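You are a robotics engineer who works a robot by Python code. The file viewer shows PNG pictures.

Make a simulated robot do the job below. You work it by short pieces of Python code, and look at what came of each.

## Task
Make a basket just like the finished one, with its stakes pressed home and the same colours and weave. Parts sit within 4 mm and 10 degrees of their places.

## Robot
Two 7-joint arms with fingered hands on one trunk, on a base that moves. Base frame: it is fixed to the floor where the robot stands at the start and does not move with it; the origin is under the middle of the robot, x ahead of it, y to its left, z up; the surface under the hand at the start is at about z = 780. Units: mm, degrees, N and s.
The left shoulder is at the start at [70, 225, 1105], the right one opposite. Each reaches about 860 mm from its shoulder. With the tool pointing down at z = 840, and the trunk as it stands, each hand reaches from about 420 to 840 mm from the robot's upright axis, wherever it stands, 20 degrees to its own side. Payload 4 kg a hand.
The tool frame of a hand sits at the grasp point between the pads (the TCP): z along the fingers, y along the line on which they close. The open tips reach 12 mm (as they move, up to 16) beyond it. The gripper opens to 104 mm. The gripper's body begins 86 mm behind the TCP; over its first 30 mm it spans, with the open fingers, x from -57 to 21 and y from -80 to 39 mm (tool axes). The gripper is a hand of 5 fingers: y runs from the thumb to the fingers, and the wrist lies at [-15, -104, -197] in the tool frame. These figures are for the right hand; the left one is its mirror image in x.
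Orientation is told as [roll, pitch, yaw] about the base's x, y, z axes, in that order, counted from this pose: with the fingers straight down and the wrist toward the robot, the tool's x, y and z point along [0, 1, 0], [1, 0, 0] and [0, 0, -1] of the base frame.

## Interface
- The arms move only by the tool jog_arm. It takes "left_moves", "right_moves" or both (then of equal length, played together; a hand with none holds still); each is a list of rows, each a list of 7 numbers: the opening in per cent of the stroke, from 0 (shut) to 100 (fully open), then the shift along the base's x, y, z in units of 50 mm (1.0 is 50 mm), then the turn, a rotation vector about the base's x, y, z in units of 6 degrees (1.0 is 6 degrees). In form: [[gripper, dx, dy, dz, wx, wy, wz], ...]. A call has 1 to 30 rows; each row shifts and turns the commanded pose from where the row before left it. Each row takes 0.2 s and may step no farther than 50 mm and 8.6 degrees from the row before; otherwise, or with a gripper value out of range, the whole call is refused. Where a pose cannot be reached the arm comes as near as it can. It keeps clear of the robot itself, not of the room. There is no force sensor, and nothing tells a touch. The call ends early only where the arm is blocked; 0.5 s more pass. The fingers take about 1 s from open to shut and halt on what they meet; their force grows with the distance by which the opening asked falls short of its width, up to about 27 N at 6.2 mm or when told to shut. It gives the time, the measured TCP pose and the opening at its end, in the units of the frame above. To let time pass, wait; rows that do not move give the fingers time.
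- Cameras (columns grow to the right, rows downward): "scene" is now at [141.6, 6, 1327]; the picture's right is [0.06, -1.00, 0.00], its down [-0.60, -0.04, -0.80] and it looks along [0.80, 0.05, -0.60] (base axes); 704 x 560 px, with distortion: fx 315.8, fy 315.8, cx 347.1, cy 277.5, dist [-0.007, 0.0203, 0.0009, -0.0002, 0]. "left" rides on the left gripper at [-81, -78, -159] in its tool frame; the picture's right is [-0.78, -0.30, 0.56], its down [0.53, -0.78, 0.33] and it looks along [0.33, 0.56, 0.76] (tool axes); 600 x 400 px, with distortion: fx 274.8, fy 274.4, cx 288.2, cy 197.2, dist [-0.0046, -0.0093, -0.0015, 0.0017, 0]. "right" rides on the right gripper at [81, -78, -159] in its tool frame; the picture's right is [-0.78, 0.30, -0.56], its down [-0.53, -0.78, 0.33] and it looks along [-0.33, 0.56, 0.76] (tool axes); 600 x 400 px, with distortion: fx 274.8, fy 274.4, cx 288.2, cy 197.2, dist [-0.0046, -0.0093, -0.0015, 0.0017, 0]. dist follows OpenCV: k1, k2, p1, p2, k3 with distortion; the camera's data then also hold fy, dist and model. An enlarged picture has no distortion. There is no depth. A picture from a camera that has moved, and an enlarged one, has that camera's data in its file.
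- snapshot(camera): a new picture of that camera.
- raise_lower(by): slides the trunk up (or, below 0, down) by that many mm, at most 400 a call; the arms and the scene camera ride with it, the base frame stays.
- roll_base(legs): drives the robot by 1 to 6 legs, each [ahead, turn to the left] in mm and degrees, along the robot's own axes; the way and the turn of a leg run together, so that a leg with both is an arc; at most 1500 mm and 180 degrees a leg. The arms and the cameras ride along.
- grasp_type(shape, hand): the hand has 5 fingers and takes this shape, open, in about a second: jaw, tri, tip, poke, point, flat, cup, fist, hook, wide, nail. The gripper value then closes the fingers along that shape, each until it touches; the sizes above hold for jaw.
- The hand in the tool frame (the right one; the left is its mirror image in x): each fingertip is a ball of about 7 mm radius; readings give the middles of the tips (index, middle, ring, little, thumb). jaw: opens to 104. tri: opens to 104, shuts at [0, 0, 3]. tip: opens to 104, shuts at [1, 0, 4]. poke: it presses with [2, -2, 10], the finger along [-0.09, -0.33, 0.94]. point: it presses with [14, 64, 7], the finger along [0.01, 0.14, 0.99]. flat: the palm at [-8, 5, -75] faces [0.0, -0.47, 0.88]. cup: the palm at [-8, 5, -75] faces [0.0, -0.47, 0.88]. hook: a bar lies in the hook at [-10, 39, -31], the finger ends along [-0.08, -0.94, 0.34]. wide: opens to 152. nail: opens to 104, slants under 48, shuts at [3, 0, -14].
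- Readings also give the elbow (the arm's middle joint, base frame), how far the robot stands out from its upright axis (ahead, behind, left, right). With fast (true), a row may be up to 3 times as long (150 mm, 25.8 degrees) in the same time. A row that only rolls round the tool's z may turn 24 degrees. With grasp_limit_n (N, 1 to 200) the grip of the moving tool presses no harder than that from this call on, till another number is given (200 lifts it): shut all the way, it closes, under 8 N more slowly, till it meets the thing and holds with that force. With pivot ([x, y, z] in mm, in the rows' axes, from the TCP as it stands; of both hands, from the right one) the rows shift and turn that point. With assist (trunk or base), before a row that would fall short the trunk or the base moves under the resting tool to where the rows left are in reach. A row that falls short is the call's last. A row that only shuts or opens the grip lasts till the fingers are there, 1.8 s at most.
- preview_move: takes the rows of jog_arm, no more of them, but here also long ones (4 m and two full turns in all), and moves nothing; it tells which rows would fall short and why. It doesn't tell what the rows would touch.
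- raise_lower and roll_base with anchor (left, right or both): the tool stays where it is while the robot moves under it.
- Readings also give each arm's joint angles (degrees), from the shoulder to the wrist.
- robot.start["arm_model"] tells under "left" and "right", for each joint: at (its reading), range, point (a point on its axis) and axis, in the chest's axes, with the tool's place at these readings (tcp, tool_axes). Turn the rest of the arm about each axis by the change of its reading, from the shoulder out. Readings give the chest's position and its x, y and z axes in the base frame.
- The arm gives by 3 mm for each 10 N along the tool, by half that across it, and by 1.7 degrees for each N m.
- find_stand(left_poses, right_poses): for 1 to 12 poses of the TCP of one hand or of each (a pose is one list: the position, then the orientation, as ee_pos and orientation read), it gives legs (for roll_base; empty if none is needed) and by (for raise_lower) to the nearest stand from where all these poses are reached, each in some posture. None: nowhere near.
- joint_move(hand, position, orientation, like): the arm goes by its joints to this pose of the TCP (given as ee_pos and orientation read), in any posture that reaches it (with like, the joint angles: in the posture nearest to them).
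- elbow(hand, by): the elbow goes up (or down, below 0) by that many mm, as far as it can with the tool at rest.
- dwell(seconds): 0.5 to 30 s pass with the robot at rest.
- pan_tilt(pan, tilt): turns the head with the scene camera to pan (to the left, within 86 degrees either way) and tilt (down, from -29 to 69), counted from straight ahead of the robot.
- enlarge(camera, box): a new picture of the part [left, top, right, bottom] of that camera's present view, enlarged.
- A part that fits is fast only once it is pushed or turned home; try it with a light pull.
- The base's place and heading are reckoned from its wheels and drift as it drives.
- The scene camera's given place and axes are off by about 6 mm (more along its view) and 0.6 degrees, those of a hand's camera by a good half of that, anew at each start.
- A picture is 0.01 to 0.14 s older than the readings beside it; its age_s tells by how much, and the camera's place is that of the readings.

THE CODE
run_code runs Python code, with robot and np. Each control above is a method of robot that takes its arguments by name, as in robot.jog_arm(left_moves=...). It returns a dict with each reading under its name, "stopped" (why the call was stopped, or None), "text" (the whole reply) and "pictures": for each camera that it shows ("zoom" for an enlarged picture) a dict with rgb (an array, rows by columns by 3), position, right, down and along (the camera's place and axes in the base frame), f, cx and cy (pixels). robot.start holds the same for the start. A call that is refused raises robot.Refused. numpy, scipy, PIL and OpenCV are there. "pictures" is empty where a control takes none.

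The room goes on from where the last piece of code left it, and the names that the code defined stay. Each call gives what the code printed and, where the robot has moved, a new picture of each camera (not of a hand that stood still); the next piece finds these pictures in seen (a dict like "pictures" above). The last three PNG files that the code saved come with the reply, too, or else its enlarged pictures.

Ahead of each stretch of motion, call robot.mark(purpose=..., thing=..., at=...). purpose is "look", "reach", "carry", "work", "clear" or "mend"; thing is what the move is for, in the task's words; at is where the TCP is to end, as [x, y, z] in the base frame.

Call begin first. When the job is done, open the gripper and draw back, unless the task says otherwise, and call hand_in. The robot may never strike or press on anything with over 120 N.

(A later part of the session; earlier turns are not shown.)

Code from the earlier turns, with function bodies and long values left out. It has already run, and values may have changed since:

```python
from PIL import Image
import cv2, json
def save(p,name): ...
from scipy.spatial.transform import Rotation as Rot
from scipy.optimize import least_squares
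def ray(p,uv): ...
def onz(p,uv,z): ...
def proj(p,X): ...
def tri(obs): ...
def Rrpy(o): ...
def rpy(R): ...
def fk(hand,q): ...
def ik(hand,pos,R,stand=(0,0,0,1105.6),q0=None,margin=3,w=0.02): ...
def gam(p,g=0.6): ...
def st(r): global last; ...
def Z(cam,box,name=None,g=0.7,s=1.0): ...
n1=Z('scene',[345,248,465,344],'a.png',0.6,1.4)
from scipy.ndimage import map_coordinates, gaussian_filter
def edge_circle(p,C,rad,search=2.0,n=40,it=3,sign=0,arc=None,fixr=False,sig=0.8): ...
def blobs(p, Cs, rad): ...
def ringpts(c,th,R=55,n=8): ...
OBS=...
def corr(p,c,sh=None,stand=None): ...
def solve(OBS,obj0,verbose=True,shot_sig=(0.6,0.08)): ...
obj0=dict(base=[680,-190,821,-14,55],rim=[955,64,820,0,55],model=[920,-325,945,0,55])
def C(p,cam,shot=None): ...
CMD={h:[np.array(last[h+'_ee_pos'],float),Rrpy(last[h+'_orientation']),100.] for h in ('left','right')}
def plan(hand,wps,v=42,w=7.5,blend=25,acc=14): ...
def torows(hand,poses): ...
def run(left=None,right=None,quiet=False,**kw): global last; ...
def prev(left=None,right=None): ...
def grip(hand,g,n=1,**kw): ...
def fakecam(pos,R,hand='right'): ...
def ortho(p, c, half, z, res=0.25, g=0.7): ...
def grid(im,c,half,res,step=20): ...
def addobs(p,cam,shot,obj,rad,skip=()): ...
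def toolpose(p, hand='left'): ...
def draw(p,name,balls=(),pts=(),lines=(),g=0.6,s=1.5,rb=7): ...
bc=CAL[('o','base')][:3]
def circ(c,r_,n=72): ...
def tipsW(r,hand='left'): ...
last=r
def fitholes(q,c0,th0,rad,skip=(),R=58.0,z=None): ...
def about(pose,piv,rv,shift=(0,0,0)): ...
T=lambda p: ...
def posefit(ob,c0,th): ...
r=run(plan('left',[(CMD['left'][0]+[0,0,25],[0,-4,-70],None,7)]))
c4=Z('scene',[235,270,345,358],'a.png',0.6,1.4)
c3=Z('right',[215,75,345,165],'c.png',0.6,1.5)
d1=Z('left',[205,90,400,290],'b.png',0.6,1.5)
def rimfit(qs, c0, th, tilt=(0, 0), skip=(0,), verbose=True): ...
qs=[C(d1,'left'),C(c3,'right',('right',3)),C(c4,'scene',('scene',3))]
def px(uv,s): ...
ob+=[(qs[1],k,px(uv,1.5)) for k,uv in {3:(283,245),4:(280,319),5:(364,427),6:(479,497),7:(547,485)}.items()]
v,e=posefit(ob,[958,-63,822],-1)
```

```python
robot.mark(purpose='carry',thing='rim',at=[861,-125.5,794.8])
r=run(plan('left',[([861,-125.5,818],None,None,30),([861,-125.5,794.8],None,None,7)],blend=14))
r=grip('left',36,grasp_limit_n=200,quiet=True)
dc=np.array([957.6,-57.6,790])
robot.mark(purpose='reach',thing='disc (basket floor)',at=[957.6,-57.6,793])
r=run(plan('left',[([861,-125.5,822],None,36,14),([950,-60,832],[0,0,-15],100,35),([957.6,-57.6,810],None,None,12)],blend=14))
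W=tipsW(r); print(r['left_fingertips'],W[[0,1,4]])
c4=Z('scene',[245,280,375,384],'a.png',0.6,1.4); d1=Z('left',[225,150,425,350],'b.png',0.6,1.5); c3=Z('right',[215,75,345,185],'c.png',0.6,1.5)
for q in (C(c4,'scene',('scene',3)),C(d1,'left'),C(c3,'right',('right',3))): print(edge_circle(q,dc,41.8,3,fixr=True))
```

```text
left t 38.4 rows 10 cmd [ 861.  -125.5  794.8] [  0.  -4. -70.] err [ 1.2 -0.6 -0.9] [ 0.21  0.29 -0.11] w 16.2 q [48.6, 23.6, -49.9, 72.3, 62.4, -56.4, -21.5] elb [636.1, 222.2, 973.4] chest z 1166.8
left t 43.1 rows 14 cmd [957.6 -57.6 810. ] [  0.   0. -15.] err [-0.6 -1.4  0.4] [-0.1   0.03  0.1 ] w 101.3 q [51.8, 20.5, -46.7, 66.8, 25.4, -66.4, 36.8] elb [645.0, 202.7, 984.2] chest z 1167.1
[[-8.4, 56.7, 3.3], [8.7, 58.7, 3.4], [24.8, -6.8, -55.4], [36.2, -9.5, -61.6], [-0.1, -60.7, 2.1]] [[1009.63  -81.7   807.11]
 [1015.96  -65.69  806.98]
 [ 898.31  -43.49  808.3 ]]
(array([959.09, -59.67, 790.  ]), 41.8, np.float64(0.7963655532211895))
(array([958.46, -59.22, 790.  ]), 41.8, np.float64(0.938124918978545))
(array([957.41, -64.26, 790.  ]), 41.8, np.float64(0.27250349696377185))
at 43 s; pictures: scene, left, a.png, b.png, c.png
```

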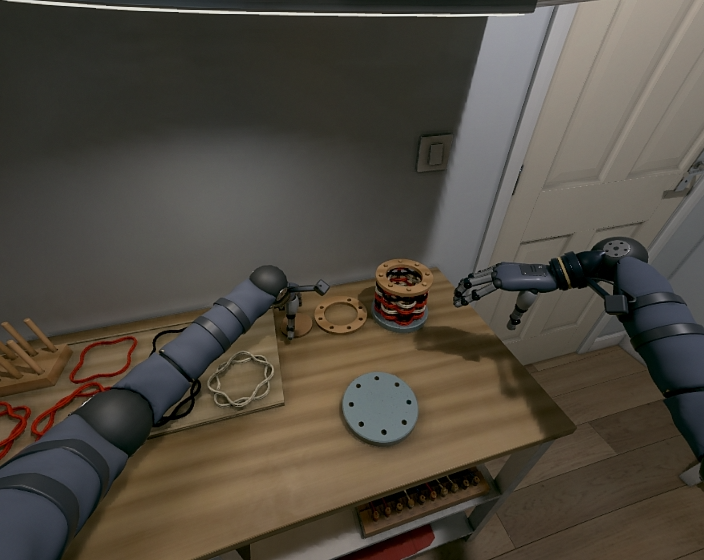

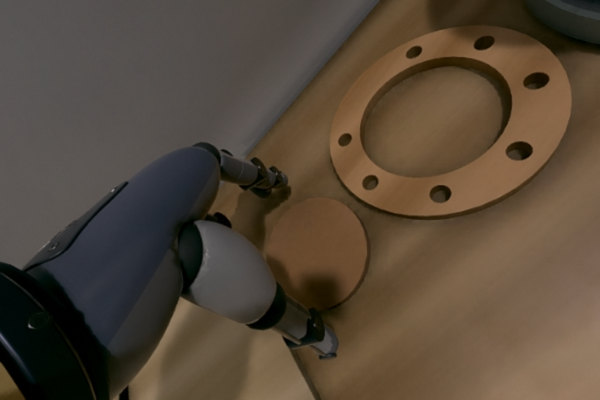

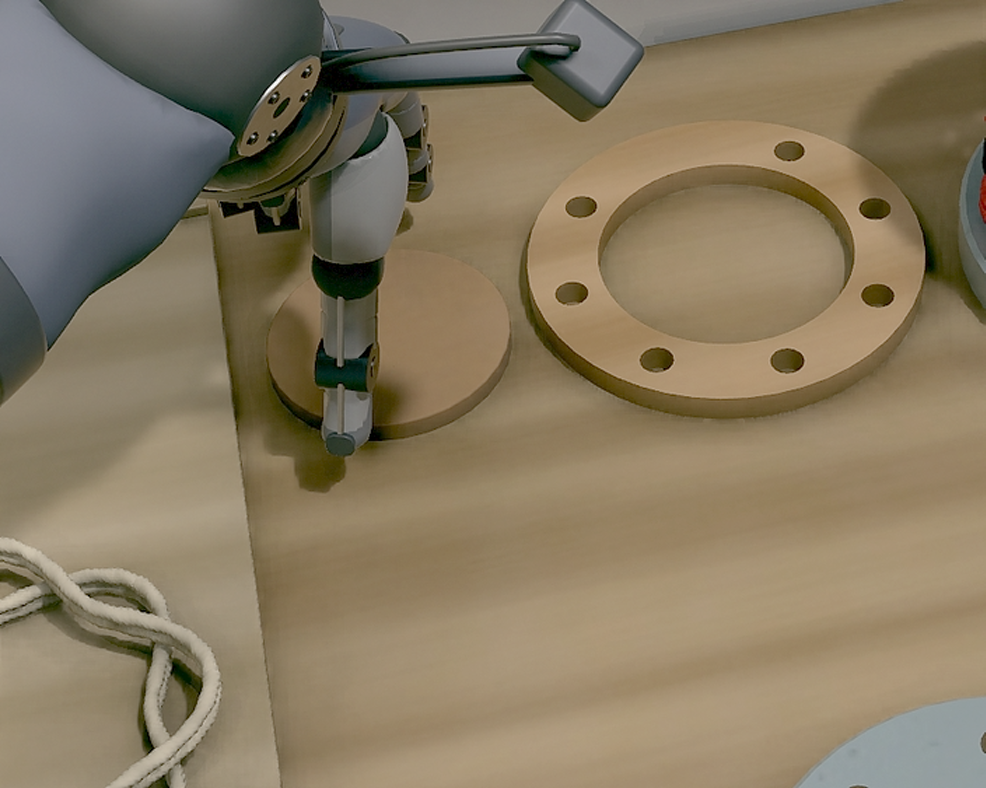

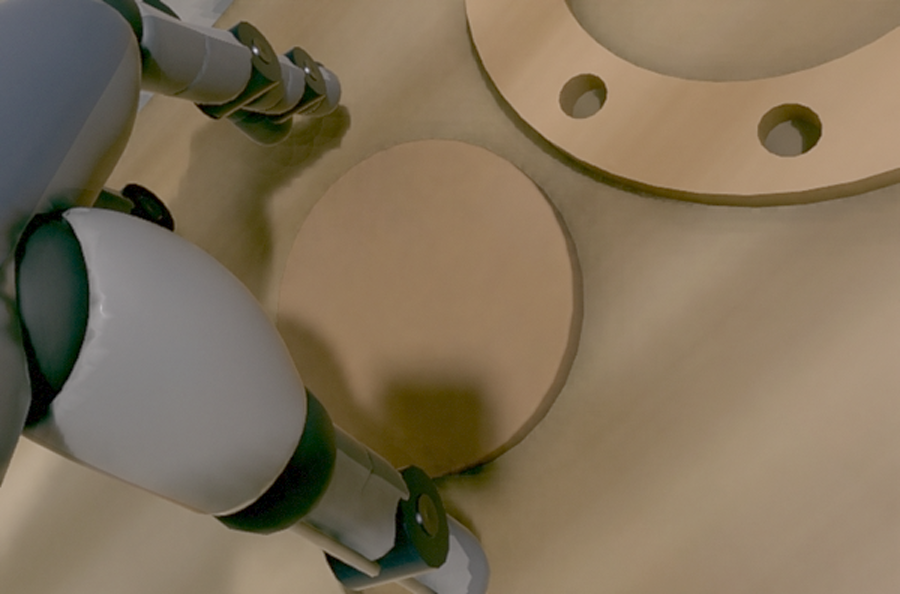

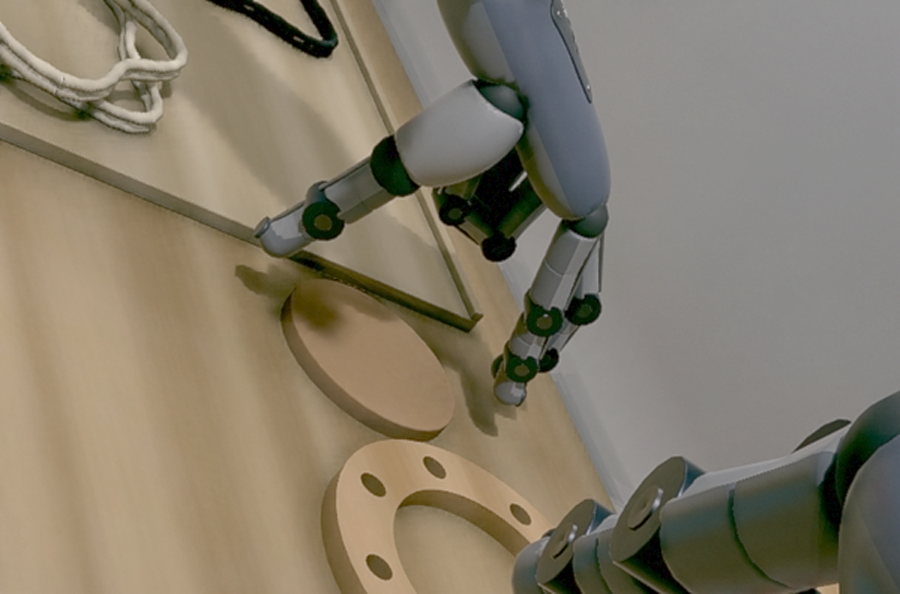

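```python
def circ3(q,pts,z):
    X=onz(q,pts,z); s=least_squares(lambda v: np.linalg.norm(X[:,:2]-v,axis=1)-41.8,X[:,:2].mean(0)); return s.x,np.abs(s.fun).max().round(2)
qs=[C(c4,'scene',('scene',3)),C(d1,'left'),C(c3,'right',('right',3))]
c=[957,-60]; ims=[grid(ortho(q,c,60,790,0.25),c,60,0.25) for q in qs]; Image.fromarray(np.hstack(ims)).save('a.png')
for q in qs[:2]:
    for c0 in ([955,-66,790],[953,-65,790]): print(edge_circle(q,c0,41.8,3,fixr=True,arc=(-170,30),it=5))
```

```text
(array([956.95, -62.04, 790.  ]), 41.8, np.float64(0.1410360011269738))
(array([952.5 , -63.69, 790.  ]), 41.8, np.float64(1.0233084614684174))
(array([956.75, -62.78, 790.  ]), 41.8, np.float64(0.12464171128602786))
(array([956.75, -62.78, 790.  ]), 41.8, np.float64(0.11929825427559138))
at 43 s; pictures: a.png
```

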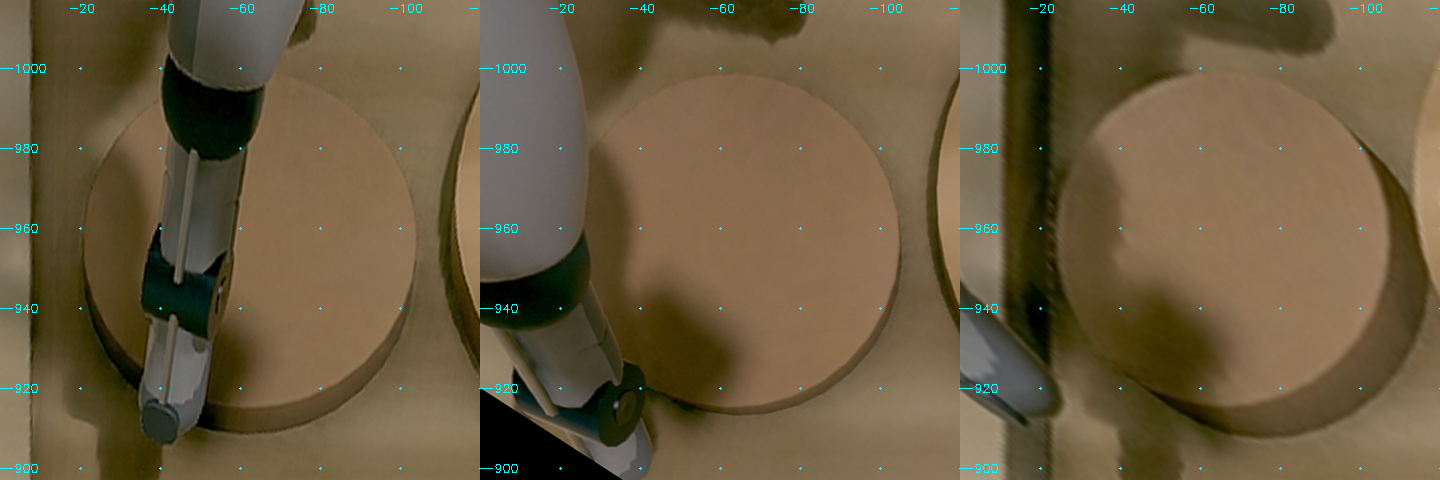

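```python
X=onz(qs[0],[px(u,1.4) for u in [(581,206),(571,293),(656,359),(787,361),(877,294),(874,208),(789,150)]],792); print(X)
print(fitholes(qs[0],[(X[1,0]+X[5,0])/2,(X[1,1]+X[5,1])/2,792],5,5.7,(0,)))
print(onz(C(seen['left'],'left'),[(345,140),(371,182),(441,194),(519,151),(536,80),(484,43),(414,52)],792))
```

```text
[[1000.32 -139.24  792.  ]
 [ 957.58 -126.81  792.  ]
 [ 918.98 -148.39  792.  ]
 [ 906.21 -191.1   792.  ]
 [ 928.49 -230.07  792.  ]
 [ 970.73 -242.08  792.  ]
 [1009.57 -220.75  792.  ]]
(array([ 964.01, -184.51,    6.48]), 7, np.float64(0.09))
[[1003.   -139.72  792.  ]
 [ 960.46 -128.15  792.  ]
 [ 921.46 -149.18  792.  ]
 [ 909.48 -191.53  792.  ]
 [ 931.3  -230.88  792.  ]
 [ 973.58 -242.79  792.  ]
 [1012.55 -221.52  792.  ]]
at 43 s; pictures: none, as the robot has not moved
```

```python
import os,glob
fs=sorted(glob.glob('*.png'),key=os.path.getmtime)[-22:]; print(fs)
sc=[f for f in fs if 'scene' in f][-4:]; lf=[f for f in fs if 'left' in f][-4:]; print(sc,lf)
if sc:
    Image.fromarray(np.hstack([cv2.resize((255*(np.array(Image.open(f).convert('RGB'))[230:400,220:440]/255.)**.6).astype(np.uint8),None,fx=2,fy=2,interpolation=cv2.INTER_CUBIC) for f in sc[-3:]])).save('a.png')
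    Image.fromarray(np.hstack([(255*(np.array(Image.open(f).convert('RGB'))/255.)**.6).astype(np.uint8) for f in lf[-3:]])).save('b.png')
```

```text
['b.png', 'c.png', 'a.png']
[] []
at 43 s; pictures: none, as the robot has not moved
```

```python
mm=Z('scene',[345,248,465,344]); a=cv2.cvtColor(mm['rgb'],cv2.COLOR_RGB2GRAY).astype(np.float32); b=cv2.cvtColor(n1['rgb'],cv2.COLOR_RGB2GRAY).astype(np.float32)
print('model shift px',cv2.phaseCorrelate(a[50:480,190:520],b[50:480,190:520]))
RIM=np.array([964.0,-184.5,792,6.5])
HIST=[]
_run=run
def run(*a,**k):
    r=_run(*a,**k); HIST.append(r); return r
dc=np.array([956.8,-62.5,790])
r=run(plan('left',[([957.3,-61.5,791.8],None,None,8)]))
W=tipsW(r); print(W[[0,1,4]], np.linalg.norm(W[[0,1,4],:2]-dc[:2],axis=1))
r=grip('left',0,grasp_limit_n=10); W=tipsW(r); print(r['left_fingertips'],W[[0,1,4]])
robot.mark(purpose='carry',thing='disc (basket floor)',at=[957,-61,822])
r=run(plan('left',[(CMD['left'][0]+[0,0,30],None,None,9)])); print(r['left_fingertips'],r['pictures'].keys())
d1=Z('left',[225,150,425,350],'b.png',0.6,1.5); c3=Z('right',[215,75,345,185],'c.png',0.6,1.5)
```

```text
model shift px ((-1.1859003716408552, 0.05385965906410206), 0.9349134155752237)
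left t 44.2 rows 3 cmd [957.3 -61.5 791.8] [  0.   0. -15.] err [ 0.  -0.3  1.6] [-0.1   0.03  0.1 ] w 101.3 q [51.1, 19.3, -47.0, 64.3, 24.4, -64.1, 36.9] elb [641.5, 199.7, 978.9] chest z 1167.1
[[1009.93  -84.5   790.11]
 [1016.26  -68.49  789.98]
 [ 898.61  -46.29  791.3 ]] [57.51 59.76 60.4 ]
left t 46.1 rows 1 cmd [957.3 -61.5 791.8] [  0.   0. -15.] err [0.1 0.1 1.8] [-0.1   0.03  0.1 ] w 80.6 q [51.1, 19.3, -47.0, 64.3, 24.3, -64.1, 37.0] elb [641.5, 199.7, 978.9] chest z 1167.1
[[-8.3, 50.1, 5.8], [9.2, 47.1, 4.3], [24.8, -6.6, -59.6], [35.7, -7.4, -66.1], [-0.8, -43.2, 3.6]] [[1003.68  -82.31  787.81]
 [1005.28  -64.63  789.28]
 [ 915.45  -51.07  790.  ]]
left t 47.4 rows 4 cmd [957.3 -61.5 821.8] [  0.   0. -15.] err [-1.3 -1.4 -0.6] [-0.1   0.03  0.1 ] w 81.3 q [52.6, 20.1, -46.1, 67.5, 25.3, -68.2, 36.7] elb [645.2, 202.3, 986.4] chest z 1167.1
[[-8.2, 49.3, 6.3], [9.2, 47.1, 4.3], [24.5, -4.8, -65.7], [37.4, -6.8, -69.8], [0.3, -42.8, 3.6]] dict_keys([])
at 47 s; pictures: scene, left, b.png, c.png
```

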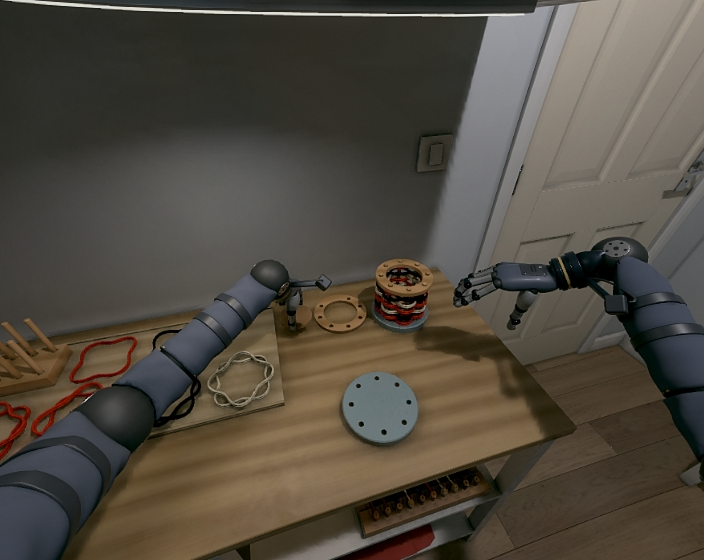

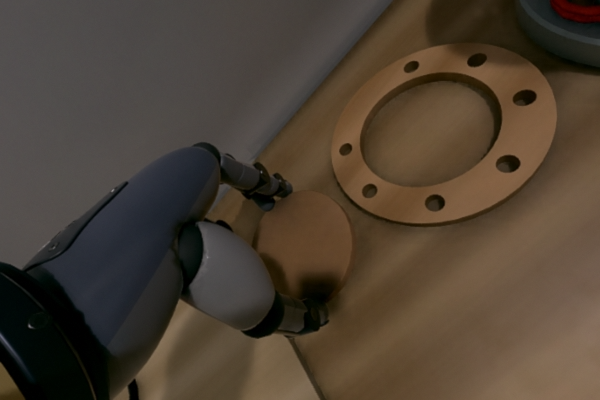

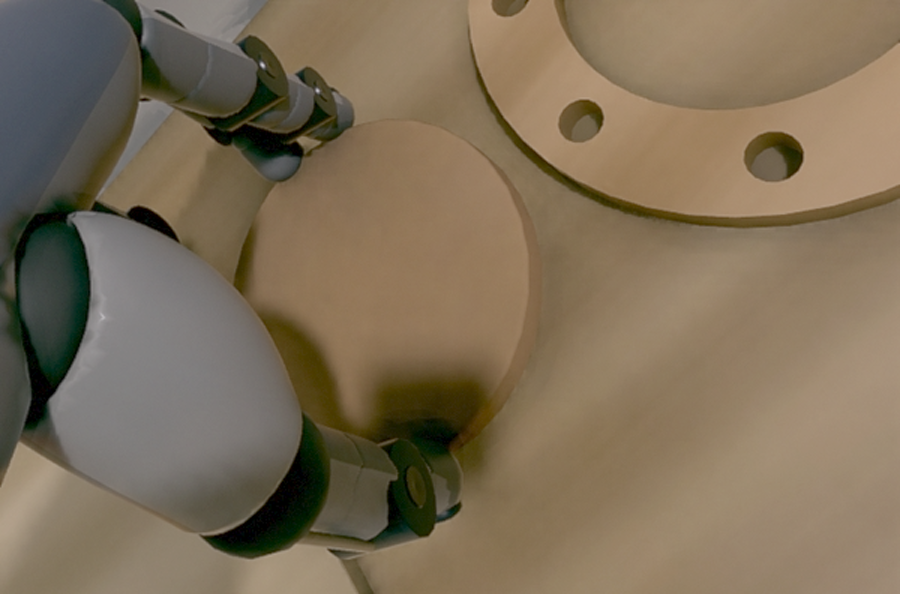

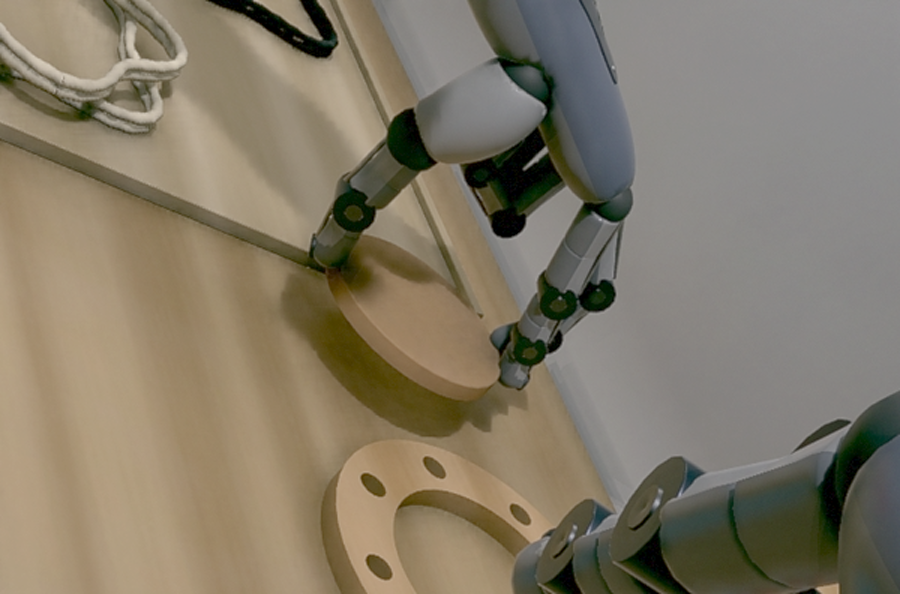

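```python
q=C(d1,'left'); e=edge_circle(q,[958,-62,818.5],41.8,3,fixr=True,arc=(-150,-10),it=5); print(e)
tp,tR=toolpose(d1); off=tR.T@(e[0]-tp); print(off)
Rb=Rrpy([0,0,-40]); G=np.array([bc[0],bc[1],0])-Rb@off; G[2]=819; print(G)
robot.mark(purpose='carry',thing='disc (basket floor)',at=[G[0],G[1],813.5])
r=run(plan('left',[([900,-90,845],[0,0,-20],None),([G[0],G[1],840],Rb,None),(G,None,None,10)],blend=25))
d1=Z('left',[205,130,445,370],'a.png',0.6,1.5); c3=Z('right',[35,50,215,200],'c.png',0.6,1.5); c4=Z('scene',[310,345,440,450],'b.png',0.6,1.4)
```

```text
(array([959.6 , -63.65, 818.5 ]), 41.8, np.float64(0.11636200263475871))
[-0.62  3.53  4.42]
[ 678.3  -190.32  819.  ]
left t 50.5 rows 13 cmd [ 678.3  -190.32  819.  ] [  0.   0. -40.] err [0.4  0.12 0.3 ] [ 0.37 -0.18 -0.  ] w 31.5 q [39.9, 14.5, -61.8, 106.6, 16.6, -85.0, 46.2] elb [597.3, 184.1, 924.6] chest z 1167.2
at 51 s; pictures: scene, left, a.png, c.png, b.png
```

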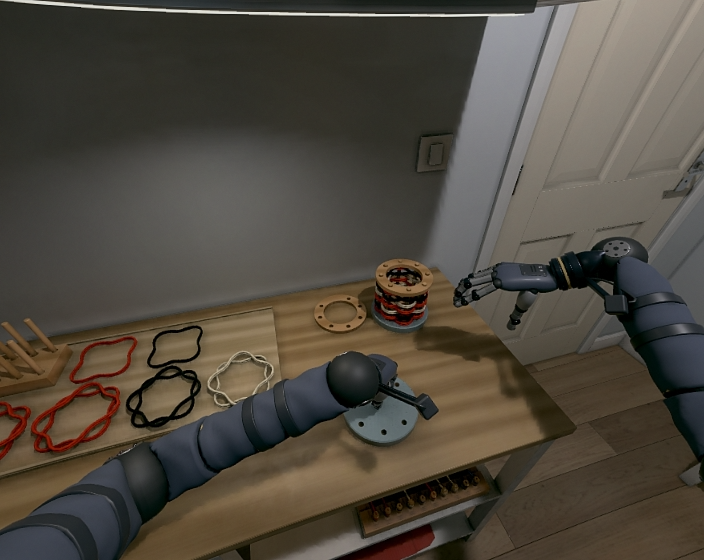

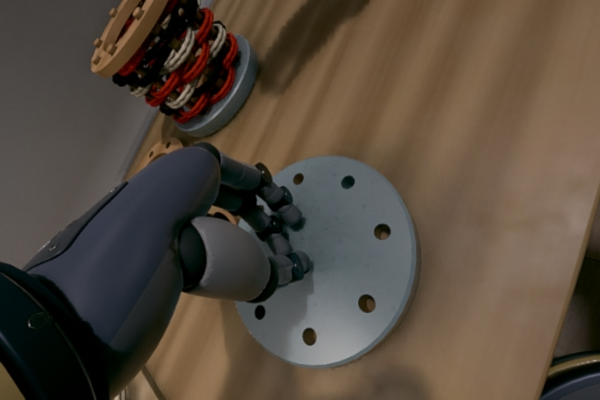

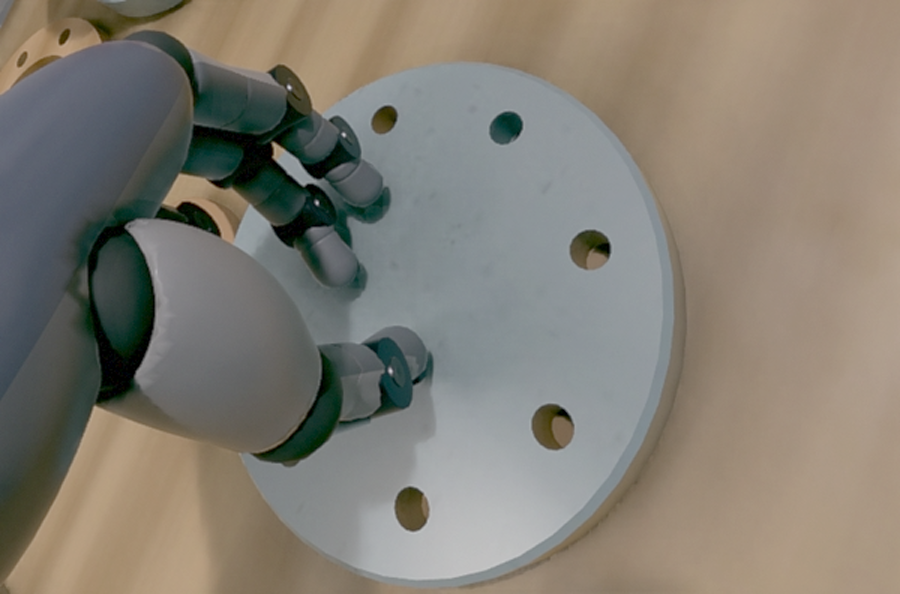

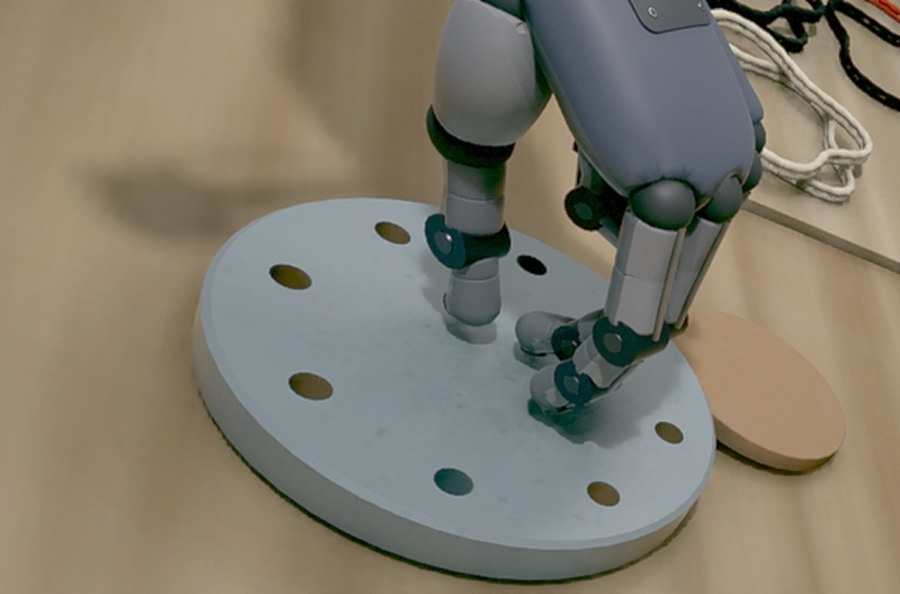

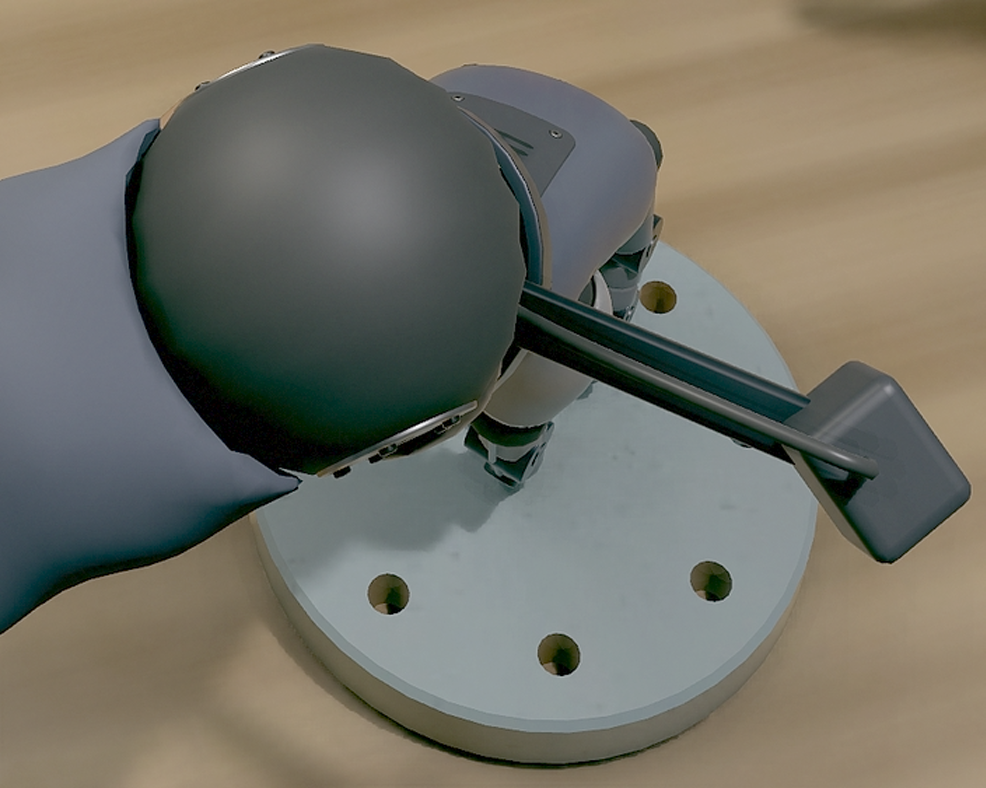

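```python
ZS=[]
_Z=Z
def Z(*a,**k):
    p=_Z(*a,**k); ZS.append(p); return p
addobs(d1,'left',4,'base',5.2); addobs(c3,'right',4,'base',5.2); addobs(c4,'scene',4,'base',5.2)
import inspect
_ls=least_squares
def solve2(OBS,zprior=801.9,verbose=1):
    global least_squares
    def ls(f,x0,**k):
        i=[j for j in range(len(x0)) if x0[j]==obj0['base'][2]][0]
        return _ls(lambda x: np.r_[f(x),(x[i]-zprior)/0.2],x0,**k)
    least_squares=ls
    try: return solve(OBS,obj0,verbose)
    finally: least_squares=_ls
obj0=dict(base=[680.6,-193,801.91,-13.1,58],rim=[963.9,68.2,797.9,0,58],model=[930,-340,917,-13,58])
CAL=solve2(OBS,verbose=2); bc=CAL[('o','base')][:3]
e1=Z('right',[140,115,240,190],'a.png',0.7,1.5); qr=C(e1,'right',('right',4))
print(onz(qr,(300,200),788))
```

```text
left 4 base [0.0, 0.0] [(3, 5.15, 0.04), (4, 5.2, 0.04), (5, 5.17, 0.05), (6, 5.07, 0.05), (7, 4.98, 0.1)]
right 4 base [0.0, -1.0] [(0, 5.02, 0.13), (3, 5.16, 0.11), (4, 5.07, 0.09), (5, 5.16, 0.04), (6, 5.14, 0.1), (7, 5.14, 0.09)]
scene 4 base [-1.0, 0.0] [(3, 5.27, 0.03), (4, 5.25, 0.04), (5, 5.26, 0.04), (7, 5.21, 0.08)]
scene [ 0.25  1.38 -3.02 -0.58  0.    0.12] +- [1.12 0.79 1.25 0.06 0.1  0.08]
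left [1.12 1.07 4.24 0.   0.03 0.31] +- [0.8  0.77 0.8  0.1  0.09 0.1 ]
right [-0.38 -1.24 -2.73 -0.26  0.    0.09] +- [0.7  0.65 0.83 0.09 0.08 0.09]
('left', 0) [-0.11 -0.12 -0.12 -0.01  0.04 -0.02] +- [0.58 0.57 0.58 0.07 0.07 0.07]
('left', 1) [ 0.24  0.02 -0.02  0.   -0.03  0.01] +- [0.58 0.54 0.51 0.07 0.07 0.06]
('left', 2) [ 0.16  0.64 -0.18  0.03 -0.02  0.  ] +- [0.51 0.69 0.47 0.07 0.06 0.05]
('left', 3) [-0.57  0.07  0.33  0.    0.02 -0.  ] +- [0.69 0.5  0.49 0.07 0.08 0.06]
('left', 4) [ 0.07 -0.04 -0.1   0.    0.   -0.  ] +- [0.51 0.51 0.47 0.07 0.08 0.07]
('right', 0) [ 0.09  0.22 -0.72  0.03  0.04  0.04] +- [0.54 0.58 0.69 0.07 0.08 0.07]
('right', 1) [-0.11  0.04  0.37  0.03 -0.01 -0.02] +- [0.53 0.53 0.44 0.06 0.06 0.06]
('right', 2) [ 0.31 -0.29 -0.01 -0.06 -0.02  0.02] +- [0.57 0.58 0.43 0.07 0.07 0.06]
('right', 3) [ 0.12 -0.22 -0.17 -0.03 -0.   -0.11] +- [0.5  0.51 0.47 0.06 0.06 0.06]
('right', 4) [-0.33 -0.12  0.28  0.02  0.01  0.01] +- [0.56 0.5  0.53 0.07 0.07 0.06]
('scene', 0) [ 0.03 -0.08 -0.15 -0.01  0.   -0.03] +- [0.52 0.55 0.5  0.05 0.05 0.06]
('scene', 1) [-0.11 -0.06  0.12 -0.01  0.    0.02] +- [0.51 0.52 0.45 0.05 0.05 0.06]
('scene', 2) [ 0.09 -0.07 -0.08  0.01  0.   -0.  ] +- [0.43 0.47 0.46 0.05 0.05 0.05]
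('scene', 3) [0.   0.11 0.08 0.   0.   0.  ] +- [0.43 0.5  0.46 0.05 0.05 0.05]
('scene', 4) [-0.01  0.07  0.02  0.01 -0.    0.  ] +- [0.51 0.52 0.54 0.06 0.05 0.06]
('st', 0) [2.75 2.08 0.28] +- [0.74 0.83 0.07]
('st', 1) [0.38 0.24 0.25] +- [0.72 0.8  0.06]
('o', 'base') [ 680.7  -192.5   801.92  -13.15   58.05] +- [0.59 0.59 0.2  0.11 0.1 ]
('o', 'rim') [964.23  68.51 797.95  -0.14  58.07] +- [0.98 0.9  0.35 0.11 0.1 ]
('o', 'model') [ 930.1  -340.16  916.98  -12.98   58.01] +- [0.69 0.77 0.43 0.14 0.12]
cost 20.935792635291897 471 {"(('scene', 2), 'model')": 1.01, "(('scene', 1), 'model')": 1.02}
[ 764.42 -171.41  788.  ]
at 51 s; pictures: a.png
```

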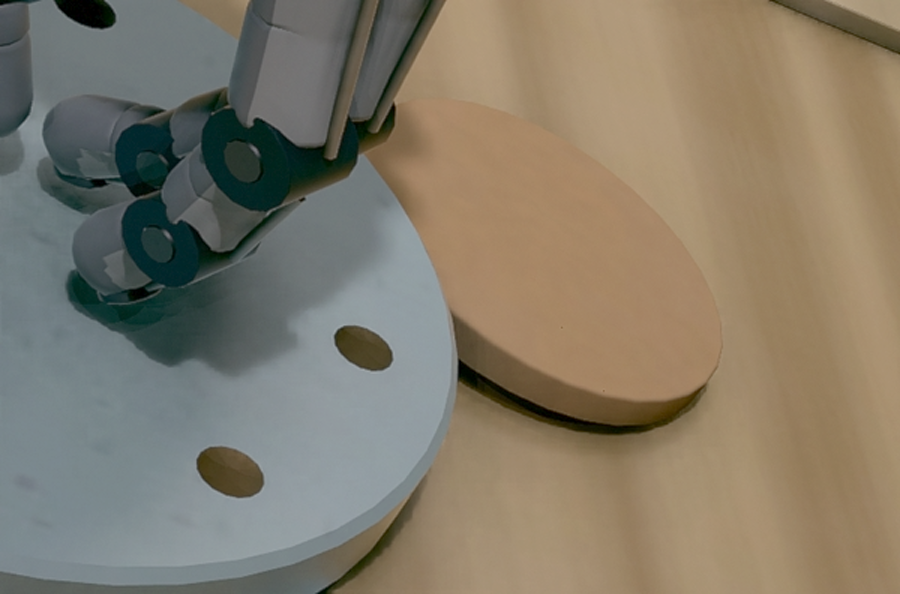

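```python
pts=[px(u,1.5) for u in [(402,103),(445,99),(500,111),(560,142),(620,189),(675,247),(708,298),(721,340),(712,378),(680,398),(630,401),(570,387),(510,357),(460,318)]]
for z in (786,788,790,793): print(z,circ3(qr,pts,z))
c0,_=circ3(qr,pts,788); dc=np.r_[c0,788]; print(dc,np.linalg.norm(dc[:2]-bc[:2]),np.degrees(np.arctan2(*(dc-bc)[1::-1])))
draw(qr,'a.png',lines=[circ(dc,41.8),circ(dc-[0,0,8],41.8),circ(bc-[0,0,2],76),circ(bc-[0,0,22],74)],s=1.5)
print(last['left_fingertips'],tipsW(last))
```

```text
786 (array([ 788.93, -145.15]), np.float64(5.98))
788 (array([ 787.34, -147.59]), np.float64(6.35))
790 (array([ 785.75, -150.02]), np.float64(6.71))
793 (array([ 783.35, -153.67]), np.float64(7.27))
[ 787.34 -147.59  788.  ] 115.71041884405312 22.84120150645616
[[-8.8, 35.7, 2.7], [9.1, 15.3, 4.6], [24.6, -7.0, -55.6], [35.7, -8.1, -61.5], [-0.3, -21.4, 3.0]] [[ 700.4  -219.87  816.48]
 [ 696.28 -193.03  814.74]
 [ 688.97 -167.22  875.08]
 [ 695.25 -158.04  881.06]
 [ 662.12 -176.65  816.34]]
at 51 s; pictures: a.png
```

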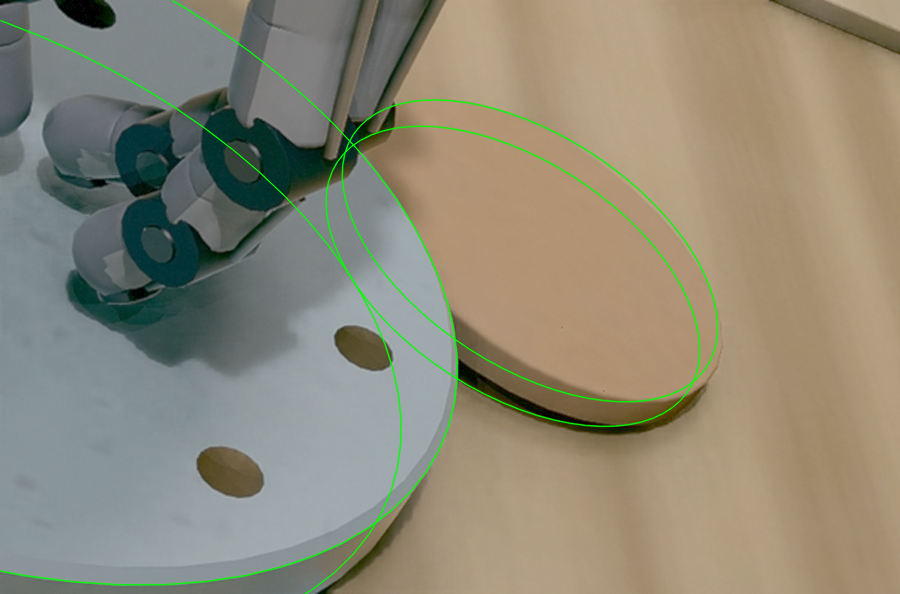

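```python
def discfit(q,pts,x0):
    d=ray(q,pts); o=q['position']
    def f(v):
        n=Rot.from_euler('xy',v[3:5],degrees=True).apply([0,0,1]); t=((v[:3]-o)@n)/(d@n); X=o+d*t[:,None]
        low=v[2]-8*n[2]-41.8*np.hypot(n[0],n[1])
        return np.r_[np.linalg.norm(X-v[:3],axis=1)-41.8,(low-780)*1.0]
    s=least_squares(f,x0); return s.x,np.abs(s.fun).max().round(2)
for x0 in ([787,-150,793,0,8],[787,-150,793,-8,5],[787,-150,800,5,15]): print(discfit(qr,pts,x0))
Z('left',[195,190,255,235],'a.png',0.6,1.3)
```

```text
(array([ 786.2 , -153.  ,  792.63,   -2.47,    5.94]), np.float64(0.82))
(array([ 786.2 , -153.  ,  792.63,   -2.47,    5.94]), np.float64(0.82))
(array([ 786.2 , -153.  ,  792.63,   -2.47,    5.94]), np.float64(0.82))
at 51 s; pictures: a.png
```

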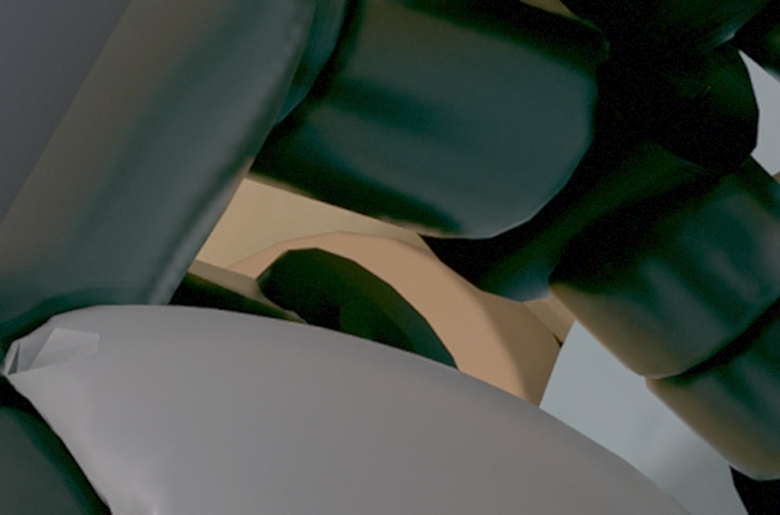

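```python
Qd=Rot.from_euler('xy',[-2.47,5.94],degrees=True).as_matrix(); nd=Qd[:,2]; dc=np.array([786.2,-153.0,792.6])
Rd=Qd@Rrpy([0,0,-69.5])
robot.mark(purpose='mend',thing='disc (basket floor)',at=[786,-153,793])
r=run(plan('left',[([700,-183,838],[0,0,-46],70),(dc+nd*45,Rd,96),(dc+nd*22,None,None,12)],blend=18),grasp_limit_n=200)
W=tipsW(r); print(r['left_fingertips'],W[[0,1,4]])
d1=Z('left',[215,140,435,360]); c3=Z('right',[130,60,290,200]); c4=Z('scene',[290,320,400,408])
def circn(c,n,r_):
    e1=np.cross(n,[0,1,0]); e1/=np.linalg.norm(e1); e2=np.cross(n,e1); a=np.linspace(0,2*np.pi,73); return c+r_*(np.cos(a)[:,None]*e1+np.sin(a)[:,None]*e2)
L=[circn(dc,nd,41.8)]
draw(C(d1,'left'),'a.png',W[[0,1,4]],lines=L); draw(C(c3,'right',('right',4)),'b.png',W[[0,1,4]],lines=L); draw(C(c4,'scene',('scene',4)),'c.png',W[[0,1,4]],lines=L,s=1.2)
```

```text
left t 53.5 rows 9 cmd [ 788.47 -152.05  814.46] [ -6.43  -0.22 -69.36] err [ 0.33 -1.25 -0.56] [0.44 0.03 0.06] w 97.6 q [48.2, 23.6, -53.0, 83.7, 60.0, -63.5, -5.7] elb [632.5, 226.6, 966.6] chest z 1167.2
[[-9.0, 54.2, 4.2], [8.9, 56.8, 3.5], [24.6, -7.0, -55.6], [35.7, -8.1, -61.5], [0.3, -56.8, 2.5]] [[ 799.16 -207.32  810.52]
 [ 816.79 -203.43  809.25]
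 [ 768.74 -100.15  811.58]]
at 54 s; pictures: scene, left, a.png, b.png, c.png
```

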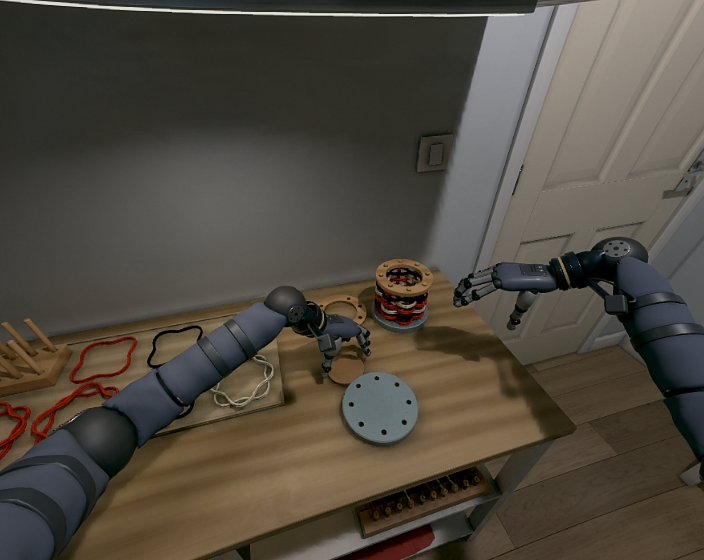

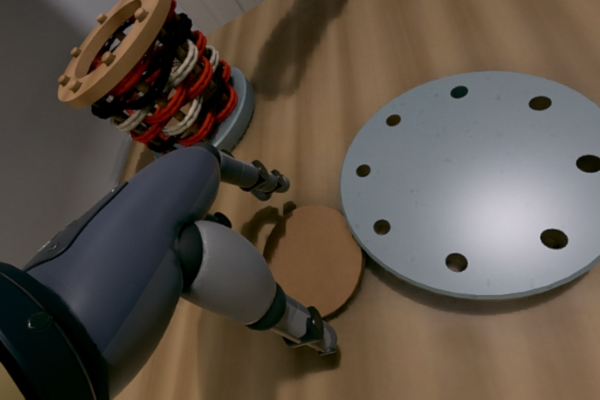

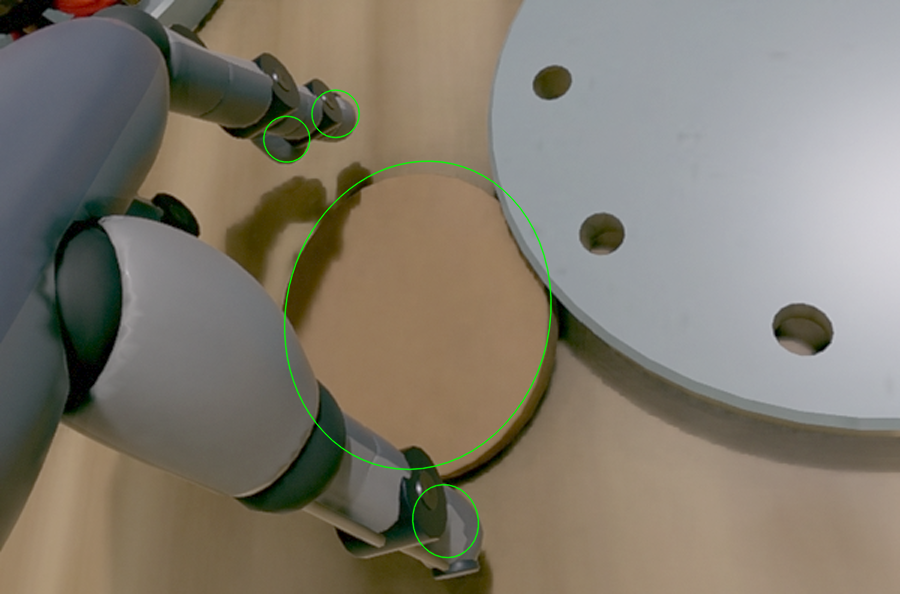

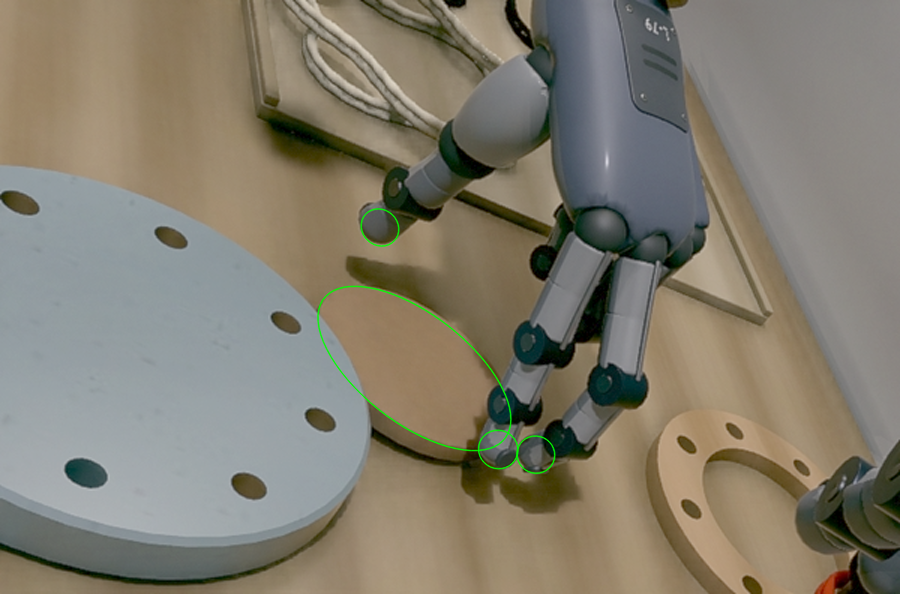

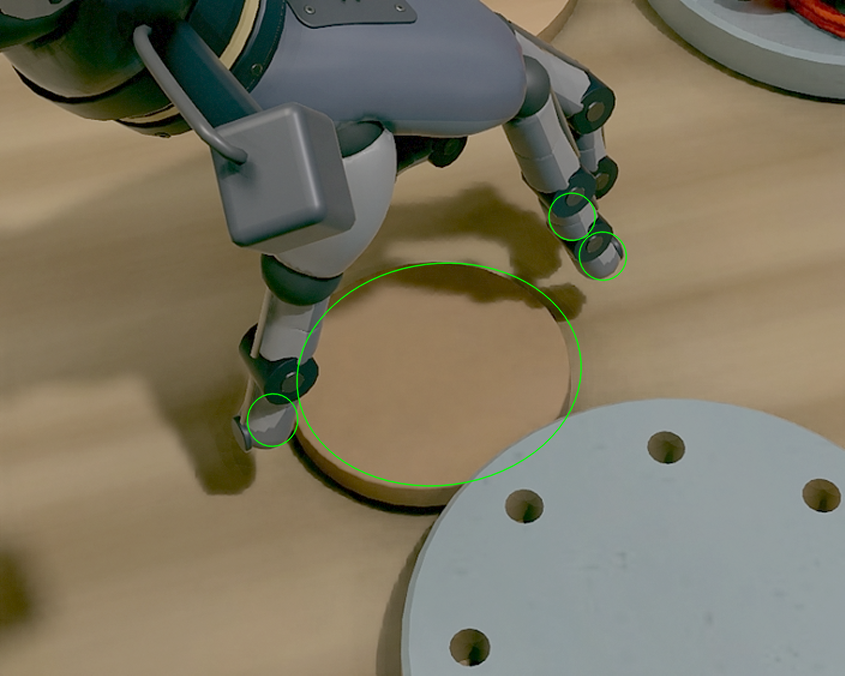

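```python
def edgepts(q,c,n,rad,arc,search=4,N=24):
    im=gaussian_filter(np.sqrt(q['rgb'].astype(float)),(1,1,0)); e1=np.array([1,0,0])-n*n[0]; e1/=np.linalg.norm(e1); e2=np.cross(n,e1)
    a=np.radians(np.linspace(*arc,N)); u=np.cos(a)[:,None]*e1+np.sin(a)[:,None]*e2; s=np.linspace(-search,search,61)
    uv=proj(q,(c+u[:,None]*(rad+s)[None,:,None]).reshape(-1,3)).reshape(N,-1,2)
    v=np.stack([map_coordinates(im[...,k],[uv[...,1],uv[...,0]],order=1) for k in range(3)],-1); j=np.linalg.norm(np.gradient(v,axis=1),axis=2).argmax(1)
    return uv[np.arange(N),j]
qs=[C(d1,'left'),C(c3,'right',('right',4)),C(c4,'scene',('scene',4))]; arcs=[[(-130,-60),(-40,10)],[(-20,130)],[(-120,-60),(10,60)]]
v=np.array([786,-150.5,792,-2.47,5.94])
for srch in (4,2,1.2):
    n=Rot.from_euler('xy',v[3:5],degrees=True).apply([0,0,1]); E=[(q,ray(q,edgepts(q,v[:3],n,41.8,a,srch))) for q,A in zip(qs,arcs) for a in A]
    def f(v):
        n=Rot.from_euler('xy',v[3:5],degrees=True).apply([0,0,1]); out=[]
        for q,d in E: X=q['position']+d*(((v[:3]-q['position'])@n)/(d@n))[:,None]; out.append(np.linalg.norm(X-v[:3],axis=1)-41.8)
        return np.r_[np.concatenate(out),2*(v[2]-8*n[2]-41.8*np.hypot(n[0],n[1])-780)]
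    s=least_squares(f,v,loss='soft_l1',f_scale=0.3); v=s.x; print(v,np.median(np.abs(s.fun)))
dc=v[:3]; L=[circn(dc,Rot.from_euler('xy',v[3:5],degrees=True).apply([0,0,1]),41.8)]
draw(qs[0],'a.png',lines=L); draw(qs[2],'c.png',lines=L,s=1.2)
```

```text
[ 787.02 -149.67  791.46   -2.66    3.88] 0.3374603854967262
[ 787.14 -149.7   791.31   -2.82    3.82] 0.27015972338085703
[ 787.37 -149.77  791.21   -2.71    3.95] 0.2095663226762241
at 54 s; pictures: a.png, c.png
```

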